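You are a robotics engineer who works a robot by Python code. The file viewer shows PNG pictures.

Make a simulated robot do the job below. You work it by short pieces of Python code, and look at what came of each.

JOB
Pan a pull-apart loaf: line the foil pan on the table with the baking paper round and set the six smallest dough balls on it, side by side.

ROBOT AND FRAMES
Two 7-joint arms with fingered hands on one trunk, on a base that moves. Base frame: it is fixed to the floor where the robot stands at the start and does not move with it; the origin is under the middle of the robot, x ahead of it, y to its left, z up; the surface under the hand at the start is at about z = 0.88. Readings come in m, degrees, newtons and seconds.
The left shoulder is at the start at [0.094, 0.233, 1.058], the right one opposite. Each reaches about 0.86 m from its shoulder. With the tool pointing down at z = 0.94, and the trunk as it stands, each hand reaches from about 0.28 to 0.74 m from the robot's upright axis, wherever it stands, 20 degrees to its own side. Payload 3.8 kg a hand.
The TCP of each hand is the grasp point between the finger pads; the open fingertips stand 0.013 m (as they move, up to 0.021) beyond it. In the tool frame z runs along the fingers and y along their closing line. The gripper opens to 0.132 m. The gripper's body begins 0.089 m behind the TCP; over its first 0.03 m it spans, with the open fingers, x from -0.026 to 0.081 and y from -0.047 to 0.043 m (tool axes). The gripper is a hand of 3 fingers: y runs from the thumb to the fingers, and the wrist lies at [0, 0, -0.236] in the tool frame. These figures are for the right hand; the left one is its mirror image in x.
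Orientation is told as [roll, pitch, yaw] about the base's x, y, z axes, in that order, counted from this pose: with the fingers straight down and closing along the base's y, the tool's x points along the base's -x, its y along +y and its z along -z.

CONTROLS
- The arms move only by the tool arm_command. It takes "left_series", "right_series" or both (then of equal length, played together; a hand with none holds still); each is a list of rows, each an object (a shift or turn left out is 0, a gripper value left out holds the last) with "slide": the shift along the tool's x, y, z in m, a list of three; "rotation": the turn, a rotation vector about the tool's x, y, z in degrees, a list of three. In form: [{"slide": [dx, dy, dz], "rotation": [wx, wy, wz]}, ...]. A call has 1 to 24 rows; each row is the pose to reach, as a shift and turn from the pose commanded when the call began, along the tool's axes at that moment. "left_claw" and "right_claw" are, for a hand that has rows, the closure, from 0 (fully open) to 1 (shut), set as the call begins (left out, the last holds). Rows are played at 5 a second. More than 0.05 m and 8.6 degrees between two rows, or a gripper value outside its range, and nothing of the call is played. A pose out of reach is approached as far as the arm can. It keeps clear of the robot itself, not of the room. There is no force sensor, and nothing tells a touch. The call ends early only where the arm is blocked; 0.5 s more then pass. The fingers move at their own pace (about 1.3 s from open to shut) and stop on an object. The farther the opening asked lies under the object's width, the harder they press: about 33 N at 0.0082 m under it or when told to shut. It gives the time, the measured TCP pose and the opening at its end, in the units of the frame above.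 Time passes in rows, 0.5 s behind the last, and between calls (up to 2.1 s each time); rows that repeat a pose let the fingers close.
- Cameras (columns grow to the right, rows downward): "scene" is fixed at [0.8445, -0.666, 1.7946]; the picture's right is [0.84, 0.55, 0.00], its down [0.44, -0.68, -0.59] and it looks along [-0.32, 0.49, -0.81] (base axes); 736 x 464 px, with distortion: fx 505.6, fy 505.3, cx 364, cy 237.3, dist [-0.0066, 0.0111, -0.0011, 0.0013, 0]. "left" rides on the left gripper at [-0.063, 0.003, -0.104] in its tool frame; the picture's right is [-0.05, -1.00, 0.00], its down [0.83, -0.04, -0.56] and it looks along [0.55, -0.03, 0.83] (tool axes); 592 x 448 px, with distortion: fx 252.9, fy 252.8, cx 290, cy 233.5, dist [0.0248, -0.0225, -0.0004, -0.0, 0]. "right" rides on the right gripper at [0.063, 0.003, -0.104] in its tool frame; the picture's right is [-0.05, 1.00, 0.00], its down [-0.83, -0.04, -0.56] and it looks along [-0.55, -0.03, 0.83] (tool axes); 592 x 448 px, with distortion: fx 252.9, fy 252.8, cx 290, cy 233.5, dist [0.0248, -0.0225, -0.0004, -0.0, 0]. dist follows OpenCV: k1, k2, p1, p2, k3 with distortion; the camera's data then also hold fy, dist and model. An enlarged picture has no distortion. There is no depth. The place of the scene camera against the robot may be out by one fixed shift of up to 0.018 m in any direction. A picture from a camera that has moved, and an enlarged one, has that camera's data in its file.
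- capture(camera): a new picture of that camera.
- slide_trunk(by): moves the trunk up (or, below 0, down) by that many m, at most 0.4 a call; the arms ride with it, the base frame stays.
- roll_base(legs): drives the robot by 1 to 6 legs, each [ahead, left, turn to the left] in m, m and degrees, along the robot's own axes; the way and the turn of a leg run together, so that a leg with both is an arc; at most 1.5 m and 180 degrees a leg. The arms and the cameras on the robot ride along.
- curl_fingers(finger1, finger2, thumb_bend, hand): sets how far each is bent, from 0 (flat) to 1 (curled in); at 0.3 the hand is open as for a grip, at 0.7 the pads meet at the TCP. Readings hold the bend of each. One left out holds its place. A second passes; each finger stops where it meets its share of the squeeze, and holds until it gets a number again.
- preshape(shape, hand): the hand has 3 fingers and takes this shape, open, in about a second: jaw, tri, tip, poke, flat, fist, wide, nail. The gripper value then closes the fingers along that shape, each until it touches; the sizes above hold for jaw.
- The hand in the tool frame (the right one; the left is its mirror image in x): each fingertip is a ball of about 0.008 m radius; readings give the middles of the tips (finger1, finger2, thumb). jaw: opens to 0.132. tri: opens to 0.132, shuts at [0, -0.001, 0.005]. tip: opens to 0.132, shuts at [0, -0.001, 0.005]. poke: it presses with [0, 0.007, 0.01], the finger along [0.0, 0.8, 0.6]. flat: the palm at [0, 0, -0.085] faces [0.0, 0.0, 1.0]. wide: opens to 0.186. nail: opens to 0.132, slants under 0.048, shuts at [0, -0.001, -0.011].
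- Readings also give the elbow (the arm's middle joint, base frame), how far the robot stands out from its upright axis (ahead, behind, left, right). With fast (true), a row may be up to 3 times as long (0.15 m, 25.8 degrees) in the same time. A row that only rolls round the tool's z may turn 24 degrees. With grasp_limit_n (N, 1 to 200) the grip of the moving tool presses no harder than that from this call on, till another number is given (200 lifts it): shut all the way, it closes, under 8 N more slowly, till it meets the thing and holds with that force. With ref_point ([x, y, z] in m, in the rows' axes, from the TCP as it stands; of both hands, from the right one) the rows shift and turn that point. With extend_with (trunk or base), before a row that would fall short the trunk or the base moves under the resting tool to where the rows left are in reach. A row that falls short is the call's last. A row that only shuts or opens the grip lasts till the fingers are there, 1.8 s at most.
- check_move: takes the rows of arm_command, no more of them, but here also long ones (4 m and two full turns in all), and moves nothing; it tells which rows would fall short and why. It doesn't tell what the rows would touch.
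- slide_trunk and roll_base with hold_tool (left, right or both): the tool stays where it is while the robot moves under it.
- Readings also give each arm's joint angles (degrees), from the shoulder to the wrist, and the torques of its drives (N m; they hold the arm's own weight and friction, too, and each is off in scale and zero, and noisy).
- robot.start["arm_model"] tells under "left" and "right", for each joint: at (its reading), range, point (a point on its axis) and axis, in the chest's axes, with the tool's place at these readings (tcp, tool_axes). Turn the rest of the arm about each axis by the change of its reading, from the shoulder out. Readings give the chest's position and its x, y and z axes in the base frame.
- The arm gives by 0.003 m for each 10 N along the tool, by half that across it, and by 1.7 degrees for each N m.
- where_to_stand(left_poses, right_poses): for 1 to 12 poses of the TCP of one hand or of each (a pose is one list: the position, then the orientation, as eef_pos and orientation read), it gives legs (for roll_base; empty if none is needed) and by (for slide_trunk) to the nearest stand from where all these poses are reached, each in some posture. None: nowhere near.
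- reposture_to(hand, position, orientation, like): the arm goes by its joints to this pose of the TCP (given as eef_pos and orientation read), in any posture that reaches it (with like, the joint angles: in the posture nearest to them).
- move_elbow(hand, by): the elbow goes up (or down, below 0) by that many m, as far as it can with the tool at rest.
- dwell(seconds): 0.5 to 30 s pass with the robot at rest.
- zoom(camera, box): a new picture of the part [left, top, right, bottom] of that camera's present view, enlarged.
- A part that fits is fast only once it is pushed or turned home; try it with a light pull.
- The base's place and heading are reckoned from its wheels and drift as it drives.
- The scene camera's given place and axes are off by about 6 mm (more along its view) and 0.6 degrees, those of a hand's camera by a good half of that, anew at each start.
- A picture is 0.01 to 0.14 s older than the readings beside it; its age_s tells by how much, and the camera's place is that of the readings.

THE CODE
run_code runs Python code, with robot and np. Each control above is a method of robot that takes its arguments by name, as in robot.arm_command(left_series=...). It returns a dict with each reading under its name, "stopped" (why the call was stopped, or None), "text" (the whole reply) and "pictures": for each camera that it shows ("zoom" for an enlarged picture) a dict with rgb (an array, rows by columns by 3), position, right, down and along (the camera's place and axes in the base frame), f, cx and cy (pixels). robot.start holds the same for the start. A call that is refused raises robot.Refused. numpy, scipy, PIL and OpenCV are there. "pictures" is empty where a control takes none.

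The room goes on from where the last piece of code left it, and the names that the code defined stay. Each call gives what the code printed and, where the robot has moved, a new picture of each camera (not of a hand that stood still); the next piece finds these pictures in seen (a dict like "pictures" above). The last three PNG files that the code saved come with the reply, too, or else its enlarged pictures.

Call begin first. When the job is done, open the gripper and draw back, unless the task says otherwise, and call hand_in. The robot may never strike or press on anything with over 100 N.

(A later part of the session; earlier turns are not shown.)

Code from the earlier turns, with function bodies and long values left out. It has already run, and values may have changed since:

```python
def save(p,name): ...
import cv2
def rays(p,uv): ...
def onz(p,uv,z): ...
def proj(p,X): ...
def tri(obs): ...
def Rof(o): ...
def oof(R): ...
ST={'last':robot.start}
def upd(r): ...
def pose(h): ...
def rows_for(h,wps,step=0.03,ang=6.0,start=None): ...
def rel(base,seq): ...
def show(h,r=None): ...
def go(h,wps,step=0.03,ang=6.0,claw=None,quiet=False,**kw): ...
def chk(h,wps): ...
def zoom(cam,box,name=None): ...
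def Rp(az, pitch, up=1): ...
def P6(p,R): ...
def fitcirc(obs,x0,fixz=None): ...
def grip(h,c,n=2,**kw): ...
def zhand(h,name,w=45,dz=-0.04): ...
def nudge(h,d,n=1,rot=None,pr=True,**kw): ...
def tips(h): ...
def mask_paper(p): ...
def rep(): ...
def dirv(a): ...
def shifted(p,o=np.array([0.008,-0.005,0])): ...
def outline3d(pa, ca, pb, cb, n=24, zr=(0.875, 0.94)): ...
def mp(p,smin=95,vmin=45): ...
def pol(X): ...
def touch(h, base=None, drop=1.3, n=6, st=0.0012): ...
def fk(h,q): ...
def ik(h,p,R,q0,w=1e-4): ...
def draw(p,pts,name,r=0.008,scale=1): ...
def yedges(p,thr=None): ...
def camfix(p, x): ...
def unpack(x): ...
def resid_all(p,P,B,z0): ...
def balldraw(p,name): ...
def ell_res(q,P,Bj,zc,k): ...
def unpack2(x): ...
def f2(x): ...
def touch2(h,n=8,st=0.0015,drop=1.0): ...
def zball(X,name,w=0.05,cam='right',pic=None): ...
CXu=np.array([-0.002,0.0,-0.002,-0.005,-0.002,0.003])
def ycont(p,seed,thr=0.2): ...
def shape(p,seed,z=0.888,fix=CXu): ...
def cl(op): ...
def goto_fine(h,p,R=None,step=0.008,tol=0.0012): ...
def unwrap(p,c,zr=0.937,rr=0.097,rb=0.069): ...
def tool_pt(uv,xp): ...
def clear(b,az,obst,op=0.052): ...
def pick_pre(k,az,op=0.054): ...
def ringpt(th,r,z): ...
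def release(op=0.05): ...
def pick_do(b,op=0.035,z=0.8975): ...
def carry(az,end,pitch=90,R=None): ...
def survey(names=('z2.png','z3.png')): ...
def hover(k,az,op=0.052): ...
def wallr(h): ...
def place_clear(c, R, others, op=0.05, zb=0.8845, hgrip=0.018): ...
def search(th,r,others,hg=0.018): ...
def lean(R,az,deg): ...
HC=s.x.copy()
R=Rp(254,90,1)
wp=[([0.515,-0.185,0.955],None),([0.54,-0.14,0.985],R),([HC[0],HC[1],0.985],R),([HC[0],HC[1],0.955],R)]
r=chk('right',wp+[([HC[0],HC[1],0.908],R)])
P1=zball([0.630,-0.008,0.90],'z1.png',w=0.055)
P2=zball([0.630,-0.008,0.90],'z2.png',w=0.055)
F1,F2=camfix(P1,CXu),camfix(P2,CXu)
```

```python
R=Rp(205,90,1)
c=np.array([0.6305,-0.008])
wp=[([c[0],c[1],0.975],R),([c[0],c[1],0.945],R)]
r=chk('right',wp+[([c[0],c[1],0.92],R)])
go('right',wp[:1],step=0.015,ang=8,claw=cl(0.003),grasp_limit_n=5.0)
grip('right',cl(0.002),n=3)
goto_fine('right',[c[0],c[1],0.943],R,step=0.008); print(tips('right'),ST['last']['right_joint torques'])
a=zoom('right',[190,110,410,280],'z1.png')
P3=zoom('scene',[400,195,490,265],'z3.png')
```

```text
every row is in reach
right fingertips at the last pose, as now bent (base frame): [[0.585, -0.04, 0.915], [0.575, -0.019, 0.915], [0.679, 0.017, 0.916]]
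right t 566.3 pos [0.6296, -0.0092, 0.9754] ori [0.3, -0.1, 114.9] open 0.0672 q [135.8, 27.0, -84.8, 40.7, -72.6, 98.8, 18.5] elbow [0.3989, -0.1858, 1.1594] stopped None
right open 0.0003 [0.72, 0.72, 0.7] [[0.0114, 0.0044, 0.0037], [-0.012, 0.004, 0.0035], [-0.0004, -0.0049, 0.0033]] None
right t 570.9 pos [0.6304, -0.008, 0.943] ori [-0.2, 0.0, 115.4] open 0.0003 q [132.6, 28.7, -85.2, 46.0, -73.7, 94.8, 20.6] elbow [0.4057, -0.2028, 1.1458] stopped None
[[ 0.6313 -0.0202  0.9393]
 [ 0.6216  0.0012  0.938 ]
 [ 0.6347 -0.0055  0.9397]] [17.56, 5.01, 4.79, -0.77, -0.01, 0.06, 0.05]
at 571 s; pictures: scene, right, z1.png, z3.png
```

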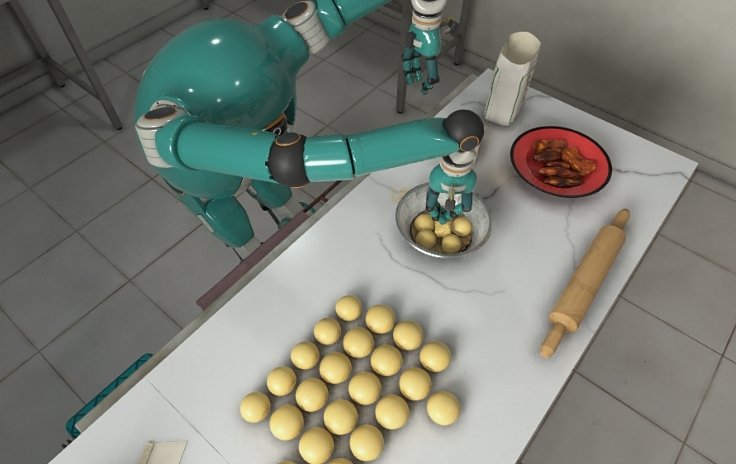

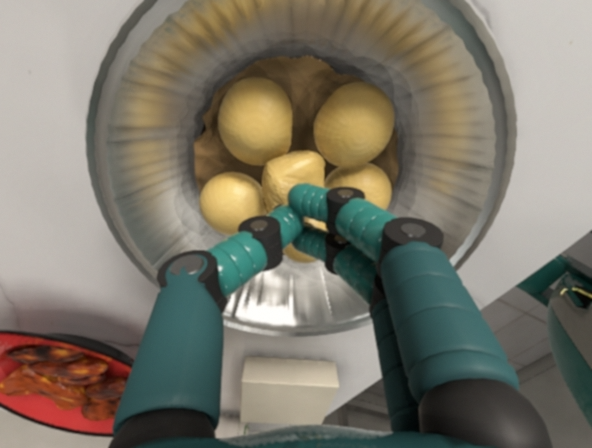

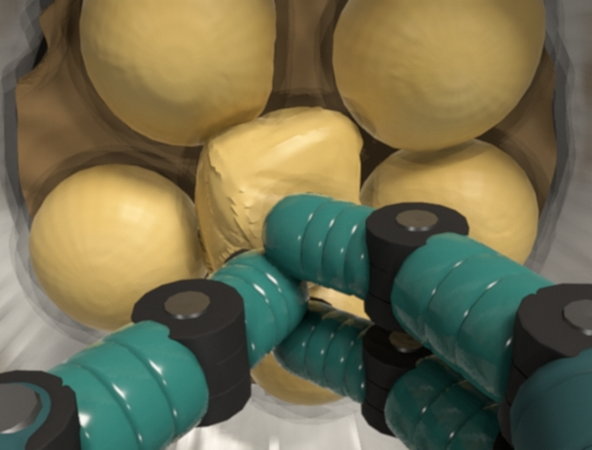

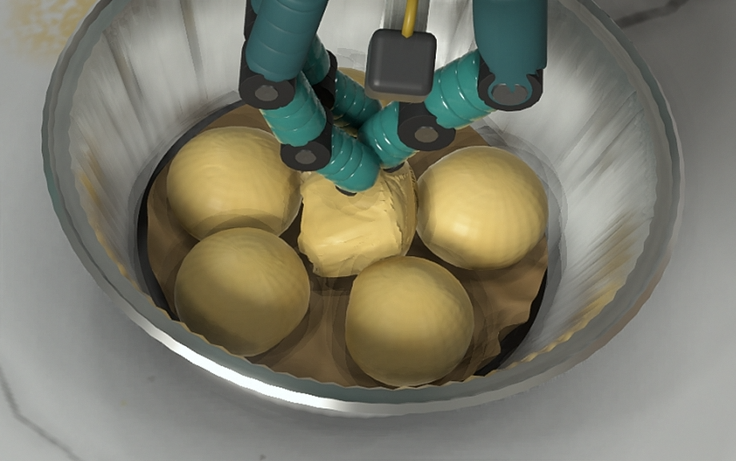

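```python
nudge('right',[0.0015,0.0007,-0.009],5)
a=zoom('scene',[400,195,490,265],'z1.png')
nudge('right',[0,0,-0.005],4)
a=zoom('right',[190,110,410,280],'z2.png')
P3=zoom('scene',[400,195,490,265],'z3.png'); print(tips('right'))
```

```text
[0.6328, -0.0064, 0.9356] [-0.2, 0.0, 115.4] [16.69, 4.34, 4.47, -1.12, -0.07, -0.03, -0.02] 0.0003 [[0.0114, 0.0044, 0.0037], [-0.0121, 0.004, 0.005], [-0.0004, -0.0049, 0.0033]] None
[0.6334, -0.0057, 0.9291] [-0.2, 0.0, 115.4] [16.25, 5.02, 4.33, -0.53, -0.05, -0.04, 0.06] 0.0003 [[0.0114, 0.0044, 0.0037], [-0.0121, 0.004, 0.005], [-0.0004, -0.0049, 0.0033]] None
[[ 0.6343 -0.0179  0.9254]
 [ 0.6246  0.0035  0.9241]
 [ 0.6377 -0.0032  0.9258]]
at 573 s; pictures: scene, right, z1.png, z2.png, z3.png
```

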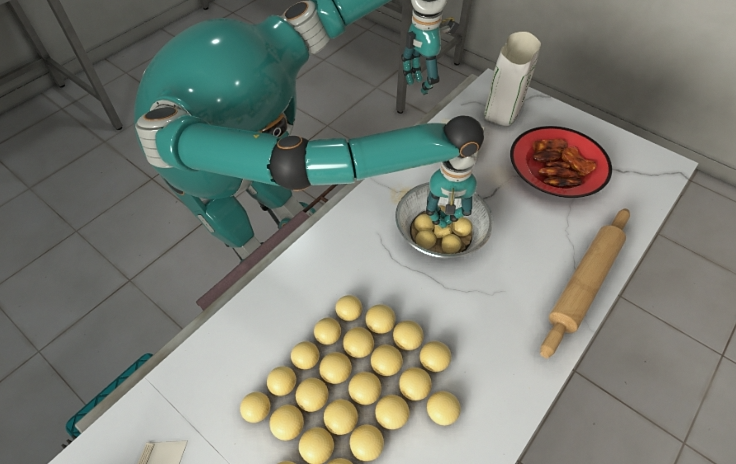

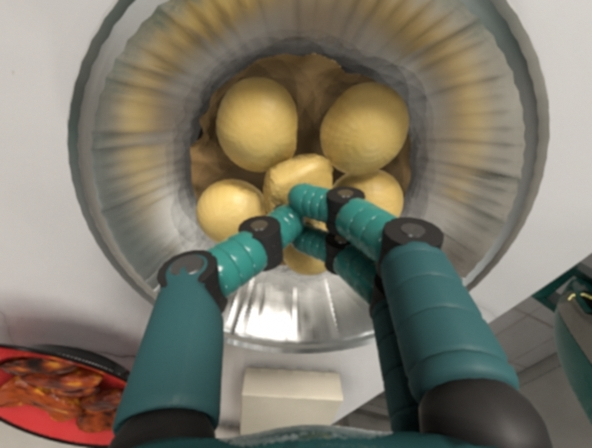

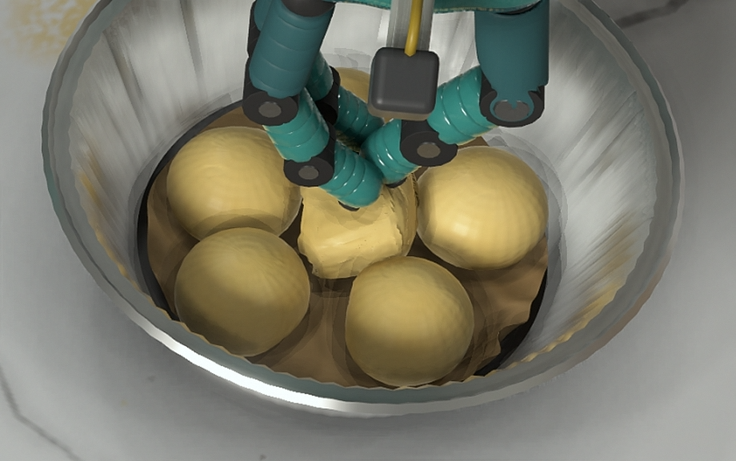

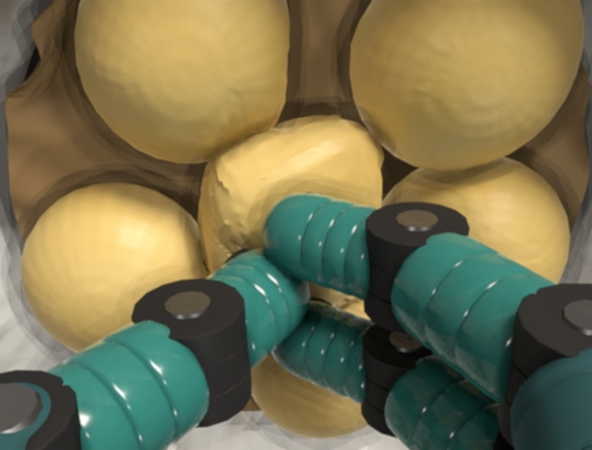

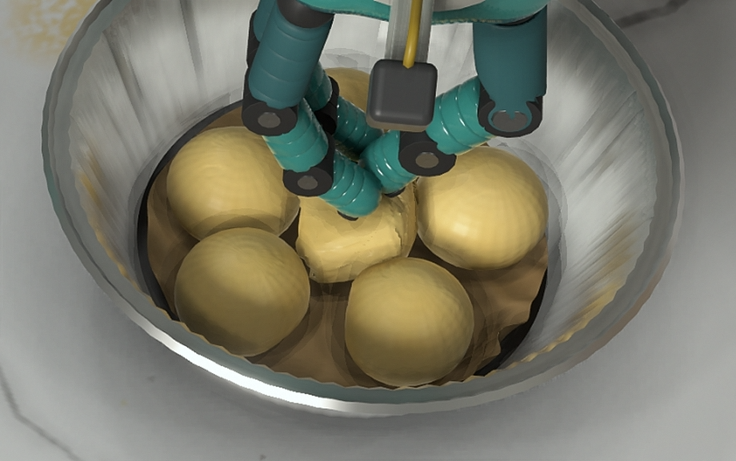

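```python
nudge('right',[-0.001,-0.001,-0.004],4)
upd(robot.dwell(seconds=1.5))
a=zoom('scene',[400,195,490,265],'z1.png'); print(tips('right'))
nudge('right',[0,0,0.012],8)
nudge('right',[0,0,0.012],5)
a=zoom('right',[190,110,410,280],'z2.png')
P3=zoom('scene',[400,195,490,265],'z3.png'); print(tips('right'))
```

```text
[0.6318, -0.0074, 0.9253] [-0.2, -0.1, 115.3] [16.04, 4.5, 4.32, -0.57, -0.09, 0.0, 0.01] 0.0003 [[0.0114, 0.0044, 0.0037], [-0.0122, 0.0033, 0.0042], [0.0005, -0.004, 0.003]] None
[[ 0.6327 -0.0194  0.9215]
 [ 0.6236  0.0024  0.921 ]
 [ 0.6356 -0.0059  0.9222]]
[0.6323, -0.0086, 0.9368] [-0.1, -0.1, 115.4] [17.45, 4.44, 4.72, -1.11, -0.02, 0.07, 0.0] 0.0003 [[0.0114, 0.0044, 0.0037], [-0.0122, 0.0033, 0.0042], [0.0005, -0.004, 0.003]] None
[0.6317, -0.0075, 0.9494] [-0.1, -0.1, 115.4] [16.91, 5.29, 4.53, -1.05, -0.07, 0.05, 0.0] 0.0003 [[0.0114, 0.0044, 0.0037], [-0.0122, 0.0033, 0.0042], [0.0005, -0.004, 0.003]] None
[[ 0.6326 -0.0197  0.9457]
 [ 0.6235  0.0021  0.9452]
 [ 0.6355 -0.0062  0.9464]]
at 579 s; pictures: scene, right, z1.png, z2.png, z3.png
```

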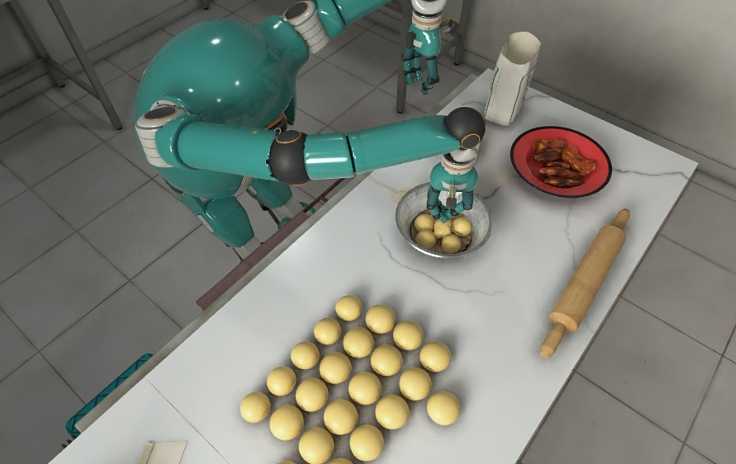

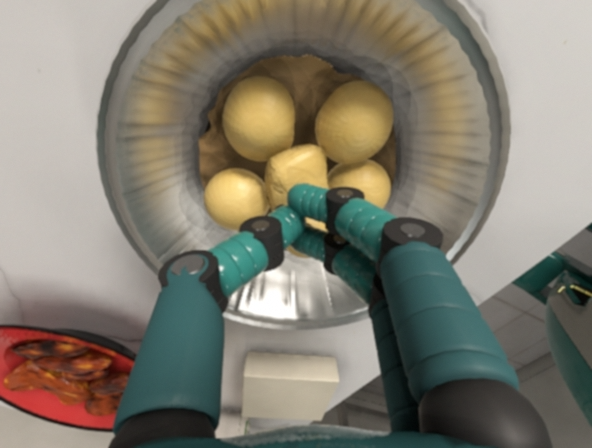

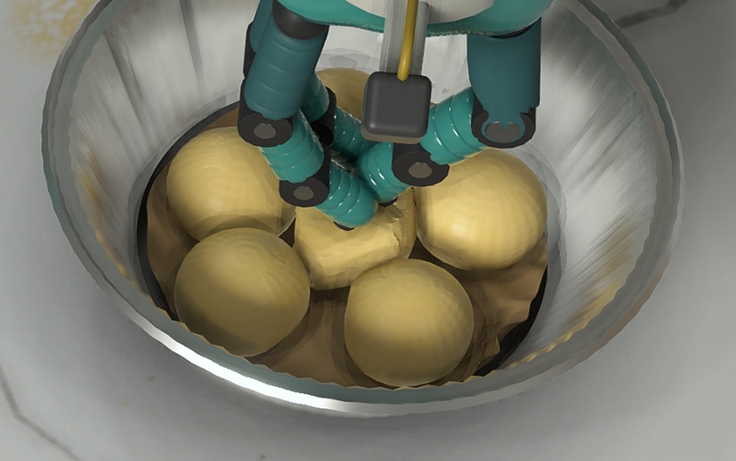

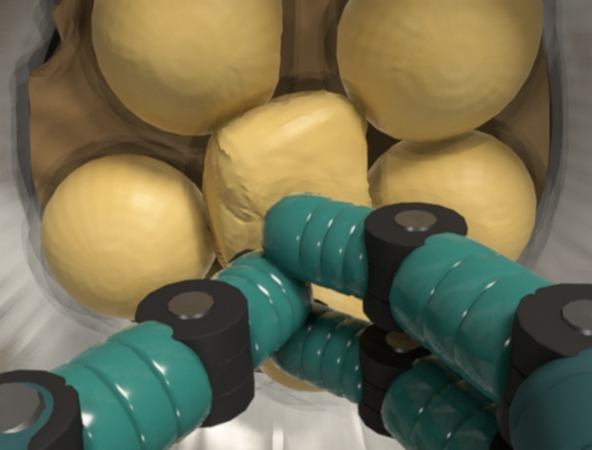

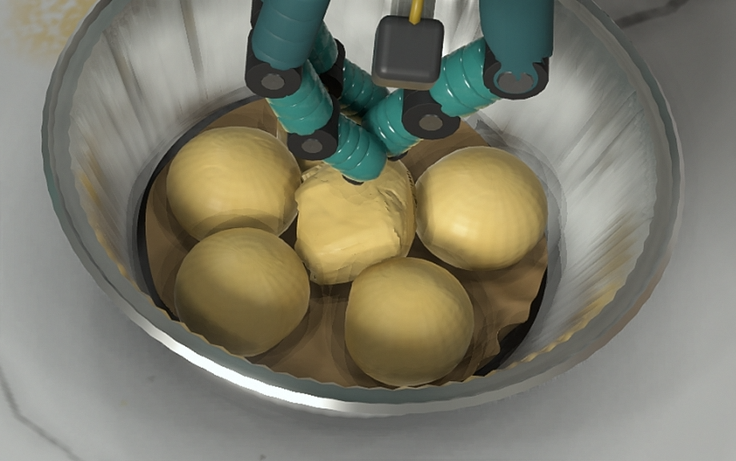

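```python
go('right',[([0.628,-0.01,0.975],None)],step=0.015,quiet=True)
go('right',[([0.625,-0.01,0.985],Rp(254,90,1))],step=0.015,claw=0.3,ang=8,grasp_limit_n=200)
P1=zball([0.630,-0.008,0.90],'z1.png',w=0.055)
go('right',[([0.618,-0.035,0.995],Rp(180,88,1))],ang=8,claw=0.3,quiet=True)
P2=zball([0.630,-0.008,0.90],'z2.png',w=0.055)
P3=zoom('scene',[400,195,490,265],'z3.png')
```

```text
right t 581.7 pos [0.6262, -0.0092, 0.9855] ori [0.3, 0.0, 163.9] open 0.0908 q [135.2, 27.6, -81.3, 41.9, -75.6, 100.6, -29.3] elbow [0.398, -0.1907, 1.1598] stopped None
at 584 s; pictures: scene, right, z1.png, z2.png, z3.png
```

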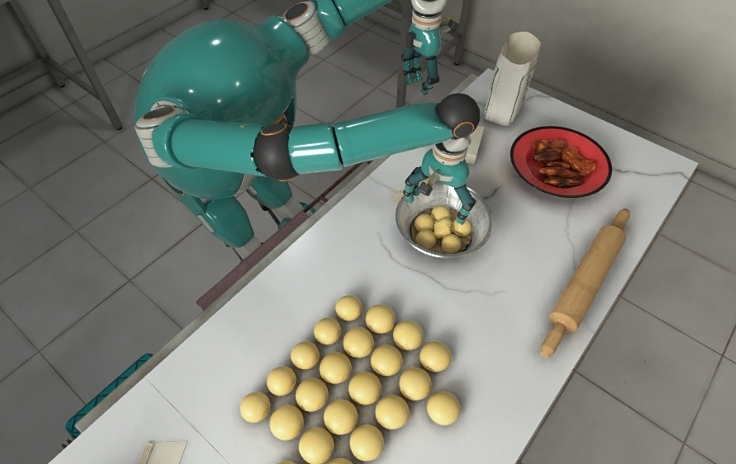

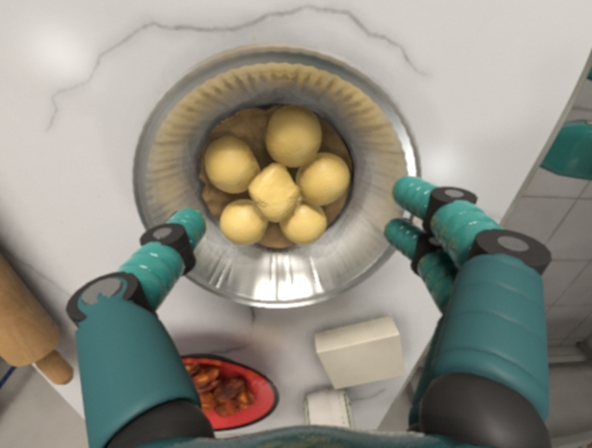

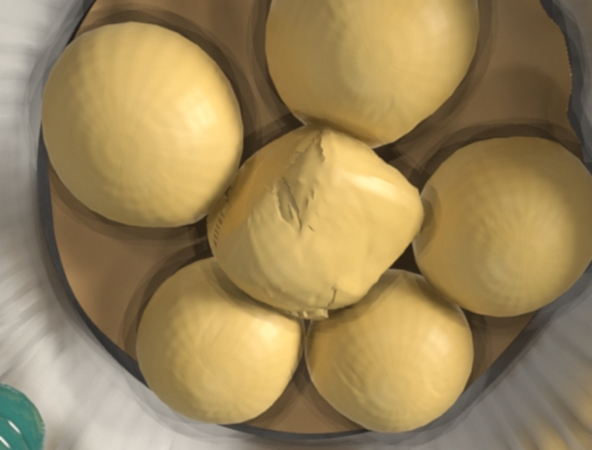

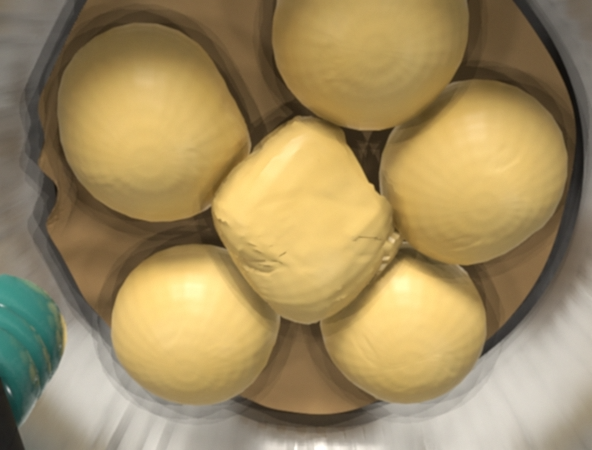

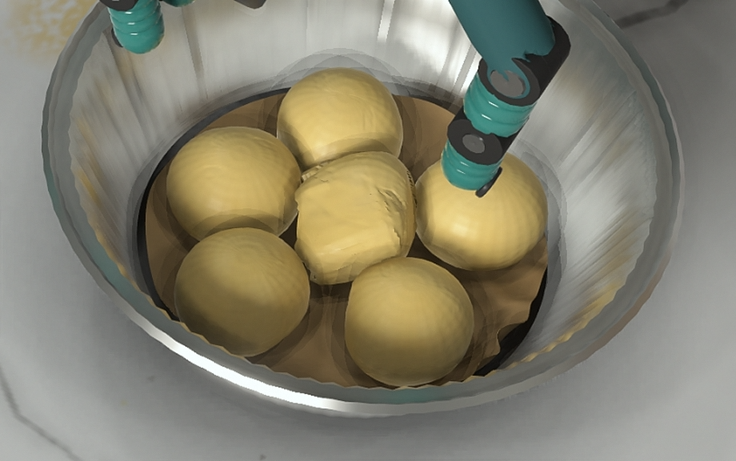

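```python
F1,F2=camfix(P1,CXu),camfix(P2,CXu)
for n,u,v in [('crack',(333,292),(357,238)),('crackend',(315,317),(400,240)),('ridge end',(320,128),(214,210)),('serr',(287,205),(262,263))]:
    print(n,tri([(F1,u),(F2,v)]))
R=Rp(197,90,1)
T=np.array([0.631,-0.008,0])+dirv(288)*0.185; T[2]=0.96
wp=[([0.66,-0.12,0.995],R),([T[0],T[1],0.99],R),(T,R)]
r=chk('right',wp)
if 'every row' in r['text']:
    go('right',wp,step=0.02,claw=0.1)
    L=zball([0.631,-0.008,0.897],'z1.png',w=0.04)
```

```text
crack (array([ 0.6179, -0.0099,  0.9145]), [0.0003678079185907106, 0.0003678079185904788])
crackend (array([ 0.6076, -0.0021,  0.9009]), [0.0001583749014085855, 0.00015837490140860937])
ridge end (array([ 0.6506, -0.0176,  0.9092]), [0.0005740065321589604, 0.0005740065321588414])
serr (array([ 0.6401, -0.0068,  0.9165]), [7.548334010468283e-05, 7.54833401047794e-05])
every row is in reach
right fingertips at the last pose, as now bent (base frame): [[0.641, -0.211, 0.956], [0.634, -0.189, 0.956], [0.742, -0.168, 0.957]]
right t 586.5 pos [0.6906, -0.1829, 0.9608] ori [-0.1, -0.1, 107.0] open 0.1184 q [130.9, 38.8, -88.3, 30.7, -74.6, 98.6, 3.3] elbow [0.4015, -0.2602, 1.1449] stopped None
at 587 s; pictures: scene, right, z1.png
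```

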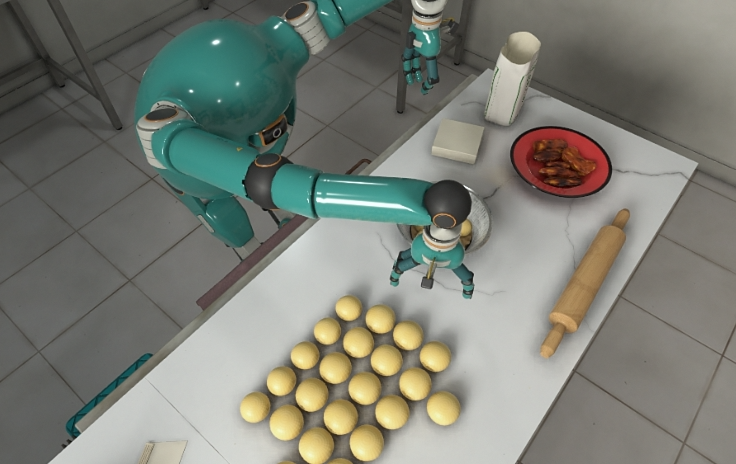

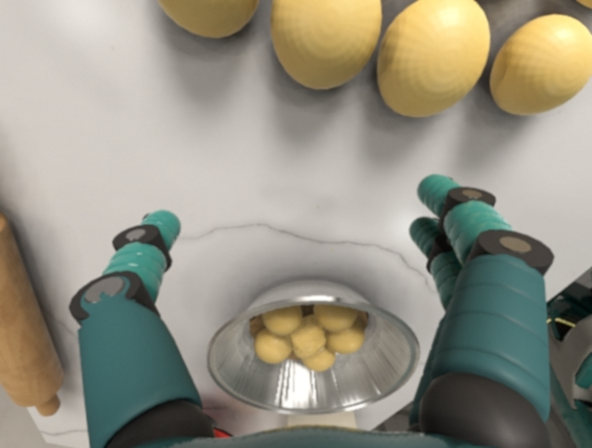

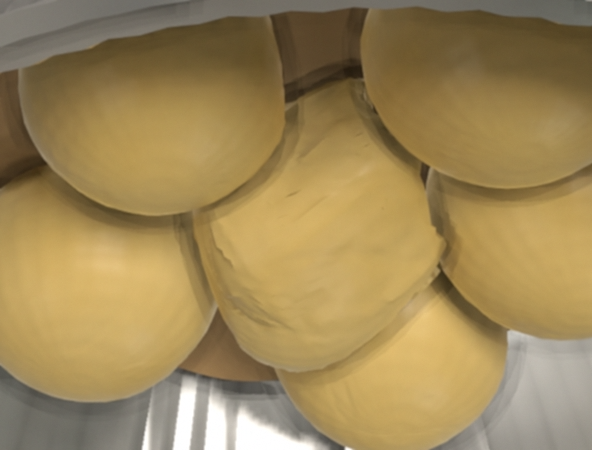

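```python
Lf=camfix(L,CXu)
for u in [(348,80),(320,86),(295,100)]:
    for z in (0.8835,0.887,0.891):
        X=onz(Lf,np.array([u],float),z); print(u,z,np.round(X,4),'radial',round(float((X[:2]-[0.631,-0.009])@dirv(288)[:2]),4))
print(Lf['position'])
# second view from the +x gap (a-e)
R=Rp(274,90,1)
L1=zoom('right',[290,305,325,335],'z2.png')
```

```text
(348, 80) 0.8835 [ 0.6295 -0.0253  0.8835] radial 0.0151
(348, 80) 0.887 [ 0.631  -0.0296  0.887 ] radial 0.0196
(348, 80) 0.891 [ 0.6327 -0.0344  0.891 ] radial 0.0247
(320, 86) 0.8835 [ 0.6336 -0.0227  0.8835] radial 0.0138
(320, 86) 0.887 [ 0.635 -0.027  0.887] radial 0.0183
(320, 86) 0.891 [ 0.6366 -0.0319  0.891 ] radial 0.0235
(295, 100) 0.8835 [ 0.6366 -0.0182  0.8835] radial 0.0104
(295, 100) 0.887 [ 0.638  -0.0225  0.887 ] radial 0.015
(295, 100) 0.891 [ 0.6395 -0.0275  0.891 ] radial 0.0203
[ 0.7071 -0.2446  1.0646]
at 587 s; pictures: z2.png
```

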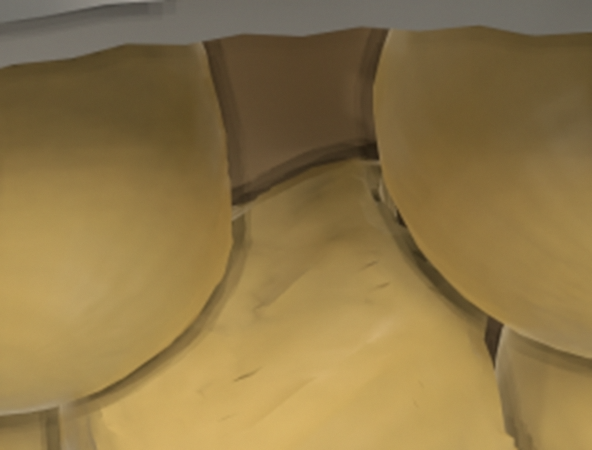

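```python
wp=[([0.66,-0.20,1.02],Rp(200,90,1)),([0.56,-0.40,1.08],Rp(265,90,1))]
r=chk('right',wp)
if 'every row' in r['text']:
    go('right',wp,step=0.025,ang=8,claw=0.0)
    W=robot.capture(camera='right')['pictures']['right']; save(W,'z1.png')
```

```text
every row is in reach
right fingertips at the last pose, as now bent (base frame): [[0.566, -0.469, 1.075], [0.542, -0.467, 1.076], [0.565, -0.333, 1.076]]
right t 589.6 pos [0.5592, -0.4024, 1.0798] ori [0.1, 0.3, 175.3] open 0.1315 q [137.5, 79.9, -82.0, 64.8, -76.6, 113.1, -68.2] elbow [0.291, -0.4546, 1.1895] stopped None
at 590 s; pictures: scene, right, z1.png
```

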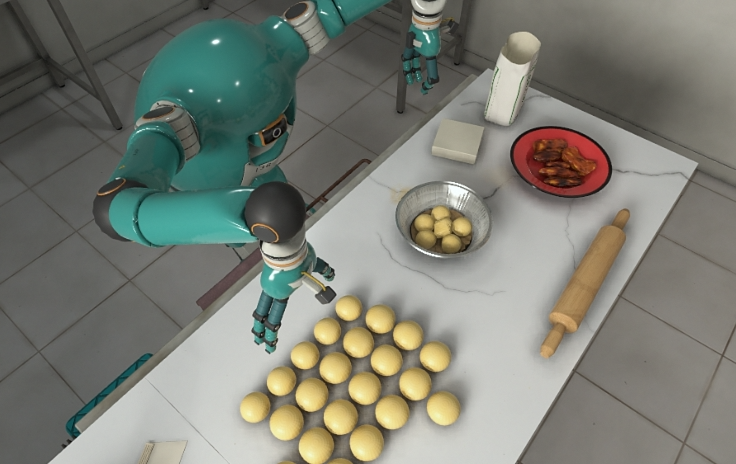

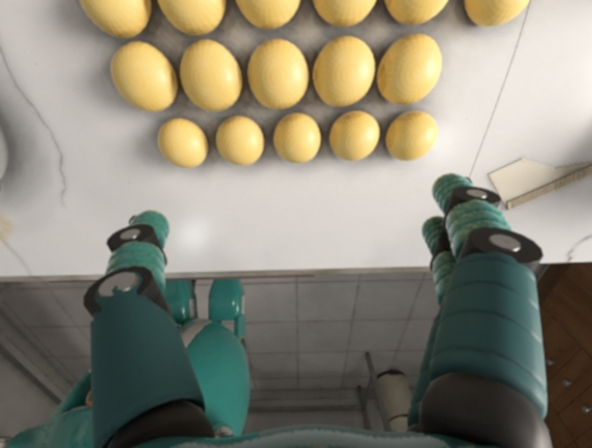

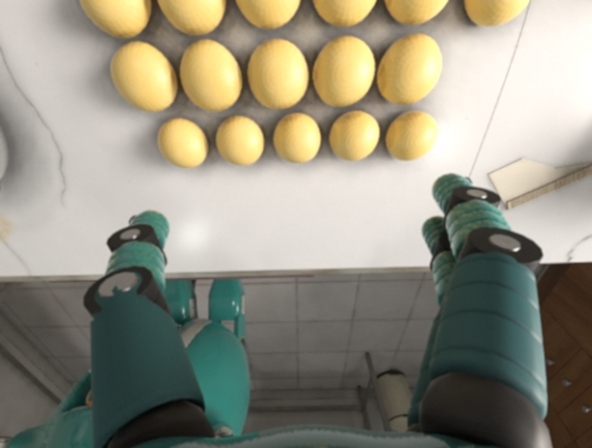

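```python
R=lean(Rp(268,90,1),0,28)
wp=[([0.66,-0.43,1.10],R)]
r=chk('right',wp)
if 'every row' in r['text']:
    go('right',wp,step=0.025,ang=8)
    W=robot.capture(camera='right')['pictures']['right']; save(W,'z1.png')
    im=np.asarray(W['rgb']).astype(np.float32); yn=((im[...,0]+im[...,1])/2-im[...,2])/(im.max(2)+20)
    m=((cv2.GaussianBlur(yn,(3,3),0)>0.22)&(im[...,0]>110)).astype(np.uint8)
    dt=cv2.distanceTransform(m,cv2.DIST_L2,5)
    from scipy.ndimage import maximum_filter
    pk=np.argwhere((dt==maximum_filter(dt,25))&(dt>8)); out=[]
    for v,u in pk:
        X=onz(camfix(W,CXu),np.array([[u,v]],float),0.895)
        if any(np.linalg.norm(X[:2]-o[0])<0.02 for o in out): continue
        dep=(X-W['position'])@W['along']; out.append((X[:2],2*dt[v,u]*dep/W['f']))
    for o in sorted(out,key=lambda o:o[1]): print(np.round(o[0],3),round(o[1]*1000,1))
```

```text
every row is in reach
right fingertips at the last pose, as now bent (base frame): [[0.671, -0.504, 1.1], [0.65, -0.503, 1.089], [0.665, -0.354, 1.098]]
right t 591.1 pos [0.6607, -0.4299, 1.0995] ori [-1.3, 27.7, 177.7] open 0.1315 q [134.2, 82.8, -79.2, 64.8, -84.8, 86.7, -75.3] elbow [0.2828, -0.4684, 1.1831] stopped None
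[ 0.933 -0.138] 31.7
[ 0.632 -0.012] 36.1
[ 0.55  -0.461] 41.4
[ 0.657 -0.581] 41.8
[ 0.544 -0.525] 42.7
[ 0.682 -0.389] 44.3
[ 0.589 -0.013] 44.3
[ 0.69  -0.325] 44.6
[ 0.606 -0.452] 45.4
[ 0.734 -0.465] 45.5
[ 0.817 -0.345] 45.5
[ 0.747 -0.4  ] 45.8
[ 0.659 -0.018] 46.1
[ 0.755 -0.335] 46.6
[ 0.602 -0.513] 46.6
[ 0.616 -0.389] 46.7
[ 0.628 -0.274] 47.4
[ 0.761 -0.271] 47.5
[ 0.725 -0.533] 47.5
[ 0.667 -0.516] 47.6
[ 0.674 -0.455] 47.9
[ 0.948 -0.057] 48.1
[ 0.562 -0.346] 50.5
[ 0.568 -0.283] 50.9
[ 0.718 -0.609] 51.0
[ 0.555 -0.407] 51.7
[ 0.693 -0.269] 56.2
[ 0.623 -0.331] 57.5
at 591 s; pictures: scene, right, z1.png
```

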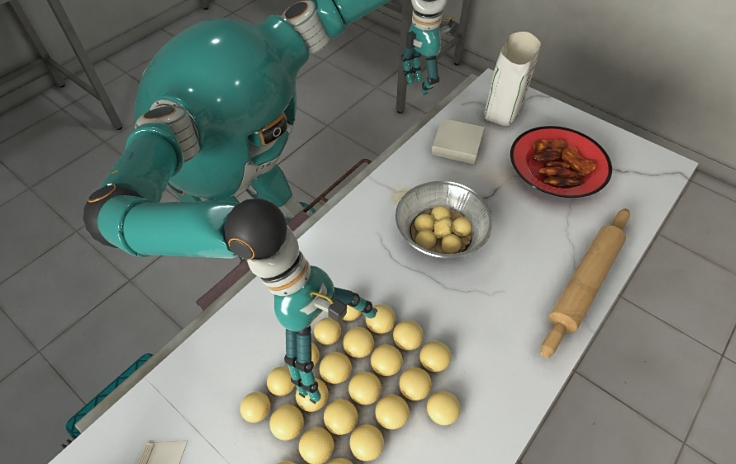

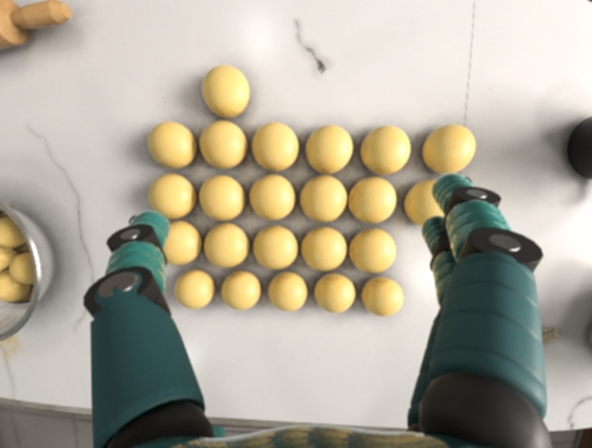

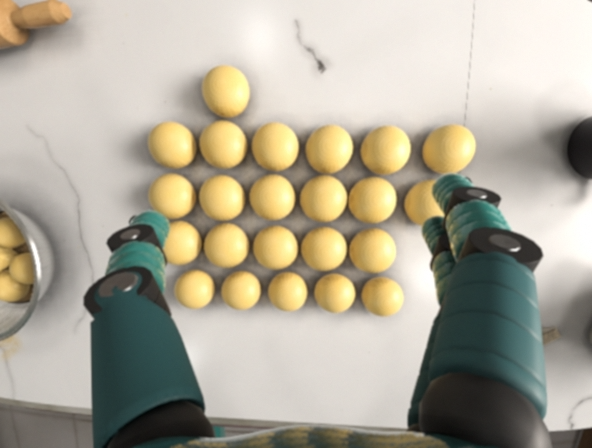

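```python
from scipy.ndimage import binary_fill_holes
m=((cv2.GaussianBlur(yn,(3,3),0)>0.15)&(im[...,0]>110)).astype(np.uint8)
n,l,stt,_=cv2.connectedComponentsWithStats(1-m)
for k in range(1,n):
    if stt[k,4]<120 and im[l==k][:,0].mean()>215: m[l==k]=1
dt=cv2.distanceTransform(m,cv2.DIST_L2,5)
pk=np.argwhere((dt==maximum_filter(dt,31))&(dt>8)); out=[]
for v,u in pk:
    X=onz(camfix(W,CXu),np.array([[u,v]],float),0.895)
    if X[1]>-0.2 or any(np.linalg.norm(X[:2]-o[0])<0.02 for o in out): continue
    dep=(X-W['position'])@W['along']; out.append((X[:2],(2*dt[v,u]-1)*dep/W['f']))
print(len(out),[(np.round(o[0],3).tolist(),round(float(o[1])*1000,1)) for o in sorted(out,key=lambda o:o[1])])
wp=[([0.55,-0.38,1.09],Rp(250,90,1)),([0.40,-0.30,1.08],Rp(225,90,1))]
r=chk('right',wp)
if 'every row' in r['text']: go('right',wp,step=0.025,ang=8,claw=0.0)
print(pose('left'),tips('left'))
```

```text
23 [([0.657, -0.581], 40.5), ([0.627, -0.272], 46.6), ([0.541, -0.53], 50.2), ([0.555, -0.407], 50.4), ([0.561, -0.345], 51.3), ([0.568, -0.283], 51.7), ([0.55, -0.469], 52.1), ([0.695, -0.267], 55.5), ([0.733, -0.472], 56.5), ([0.682, -0.397], 57.1), ([0.616, -0.395], 57.3), ([0.755, -0.276], 57.4), ([0.72, -0.616], 57.4), ([0.603, -0.521], 57.5), ([0.814, -0.351], 57.5), ([0.684, -0.333], 57.6), ([0.673, -0.462], 57.7), ([0.622, -0.331], 57.8), ([0.61, -0.459], 57.9), ([0.743, -0.406], 57.9), ([0.725, -0.542], 58.0), ([0.752, -0.341], 58.3), ([0.666, -0.524], 58.8)]
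every row is in reach
right fingertips at the last pose, as now bent (base frame): [[0.356, -0.36, 1.075], [0.339, -0.343, 1.075], [0.453, -0.246, 1.076]]
right t 594.0 pos [0.3999, -0.3006, 1.0806] ori [-0.2, 0.3, 135.0] open 0.1315 q [148.1, 95.1, -81.9, 110.8, -57.5, 110.6, 7.7] elbow [0.2136, -0.5039, 1.1954] stopped None
(array([0.428 , 0.2209, 1.0486]), array([[-0.4985, -0.8669,  0.0006],
       [-0.8669,  0.4985, -0.0024],
       [ 0.0017, -0.0017, -1.    ]])) [[0.4154 0.2419 1.0432]
 [0.4041 0.2206 1.0429]
 [0.4476 0.2101 1.0448]]
at 594 s; pictures: scene, right
```

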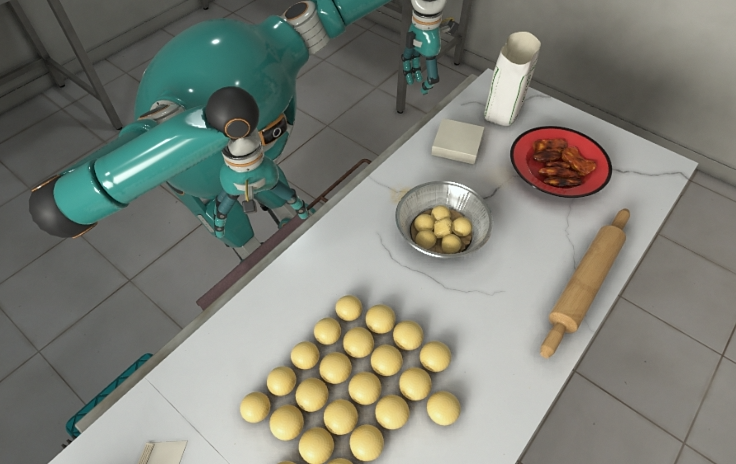

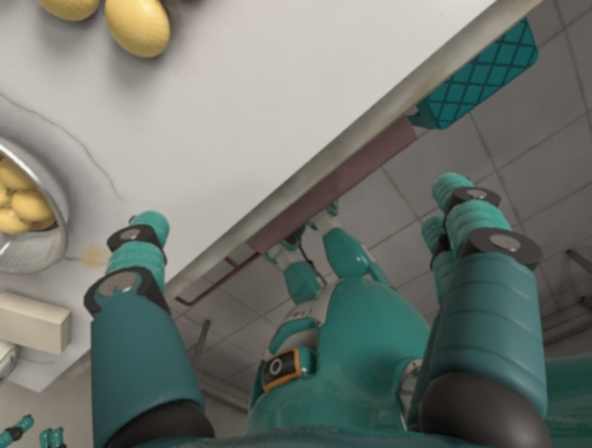

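```python
grip('left',0.0,n=3)
upd(robot.dwell(seconds=4))
Fz=zoom('scene',[385,170,505,275],'z1.png')
N=robot.capture(camera='scene')['pictures']['scene']
s0=np.asarray(robot.start['pictures']['scene']['rgb']); n0=np.asarray(N['rgb'])
d=np.abs(cv2.GaussianBlur(s0.astype(np.float32),(3,3),0)-cv2.GaussianBlur(n0.astype(np.float32),(3,3),0)).max(2)
from PIL import Image
Image.fromarray(np.vstack([s0,n0]).astype(np.uint8)).save('z2.png')
Image.fromarray(np.clip(d*3,0,255).astype(np.uint8)).save('z3.png')
print(pose('left')[0],pose('right')[0],ST['last']['left_opening'],ST['last']['right_opening'])
```

```text
left open 0.131 [0.3, 0.3, 0.31] [[-0.0114, 0.0737, 0.0049], [0.0121, 0.0737, 0.0052], [-0.0001, -0.0761, 0.0037]] None
[0.4279 0.2208 1.0486] [ 0.3995 -0.3006  1.0805] 0.131 0.1315
at 600 s; pictures: scene, left, z1.png, z2.png, z3.png
```

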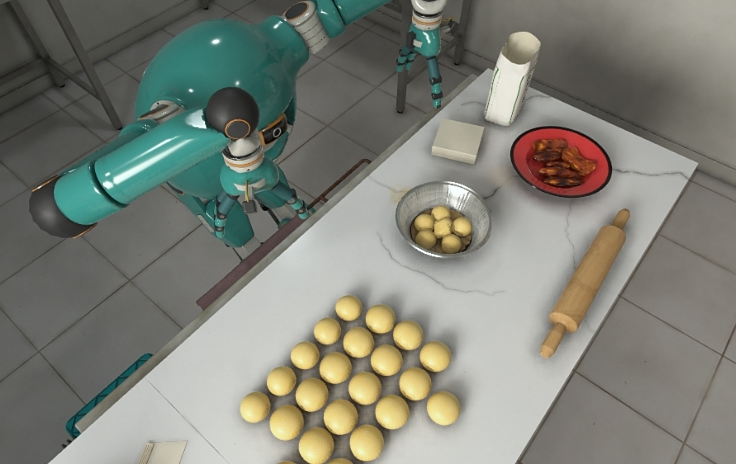

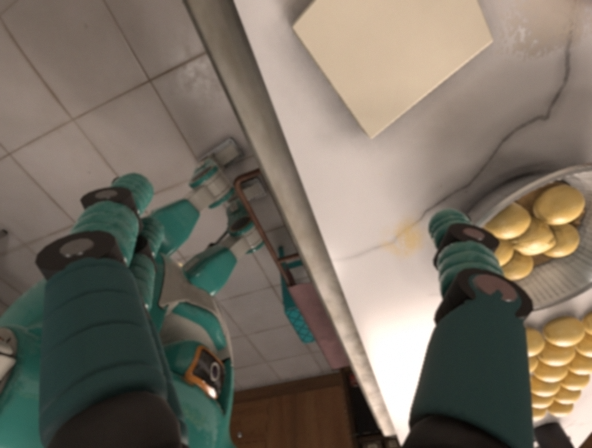

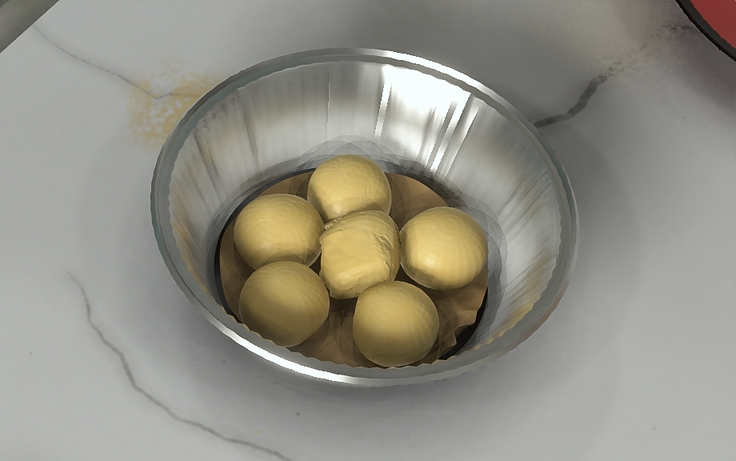

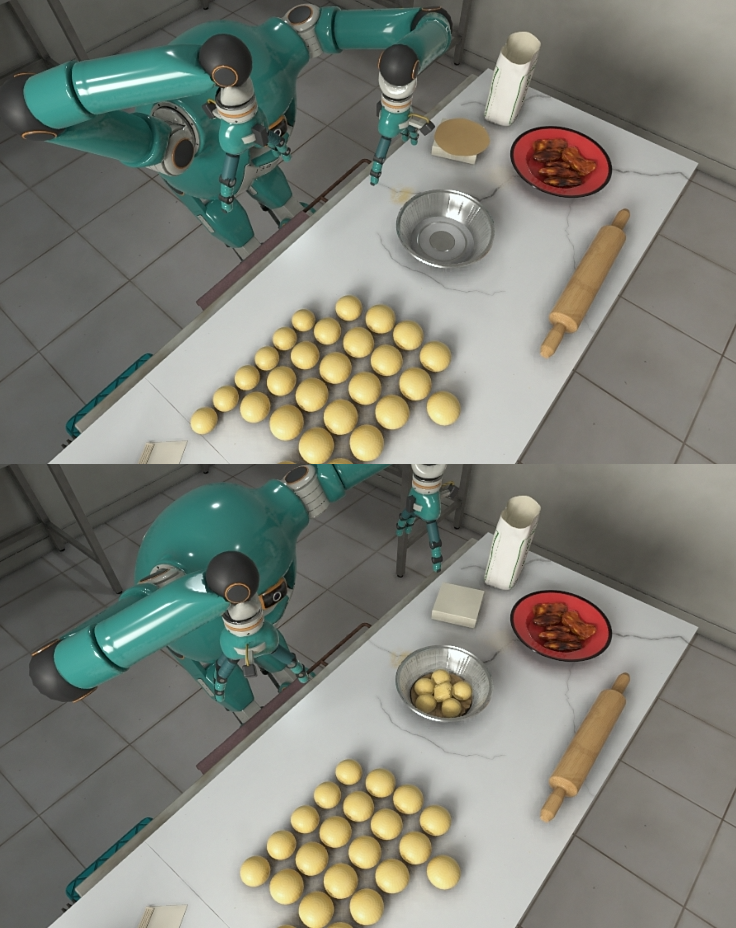

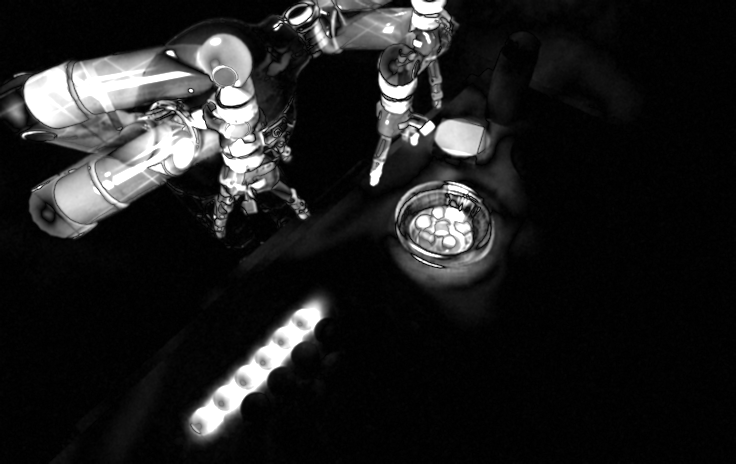

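Request:
hand_in()

```text
Handed in.
```

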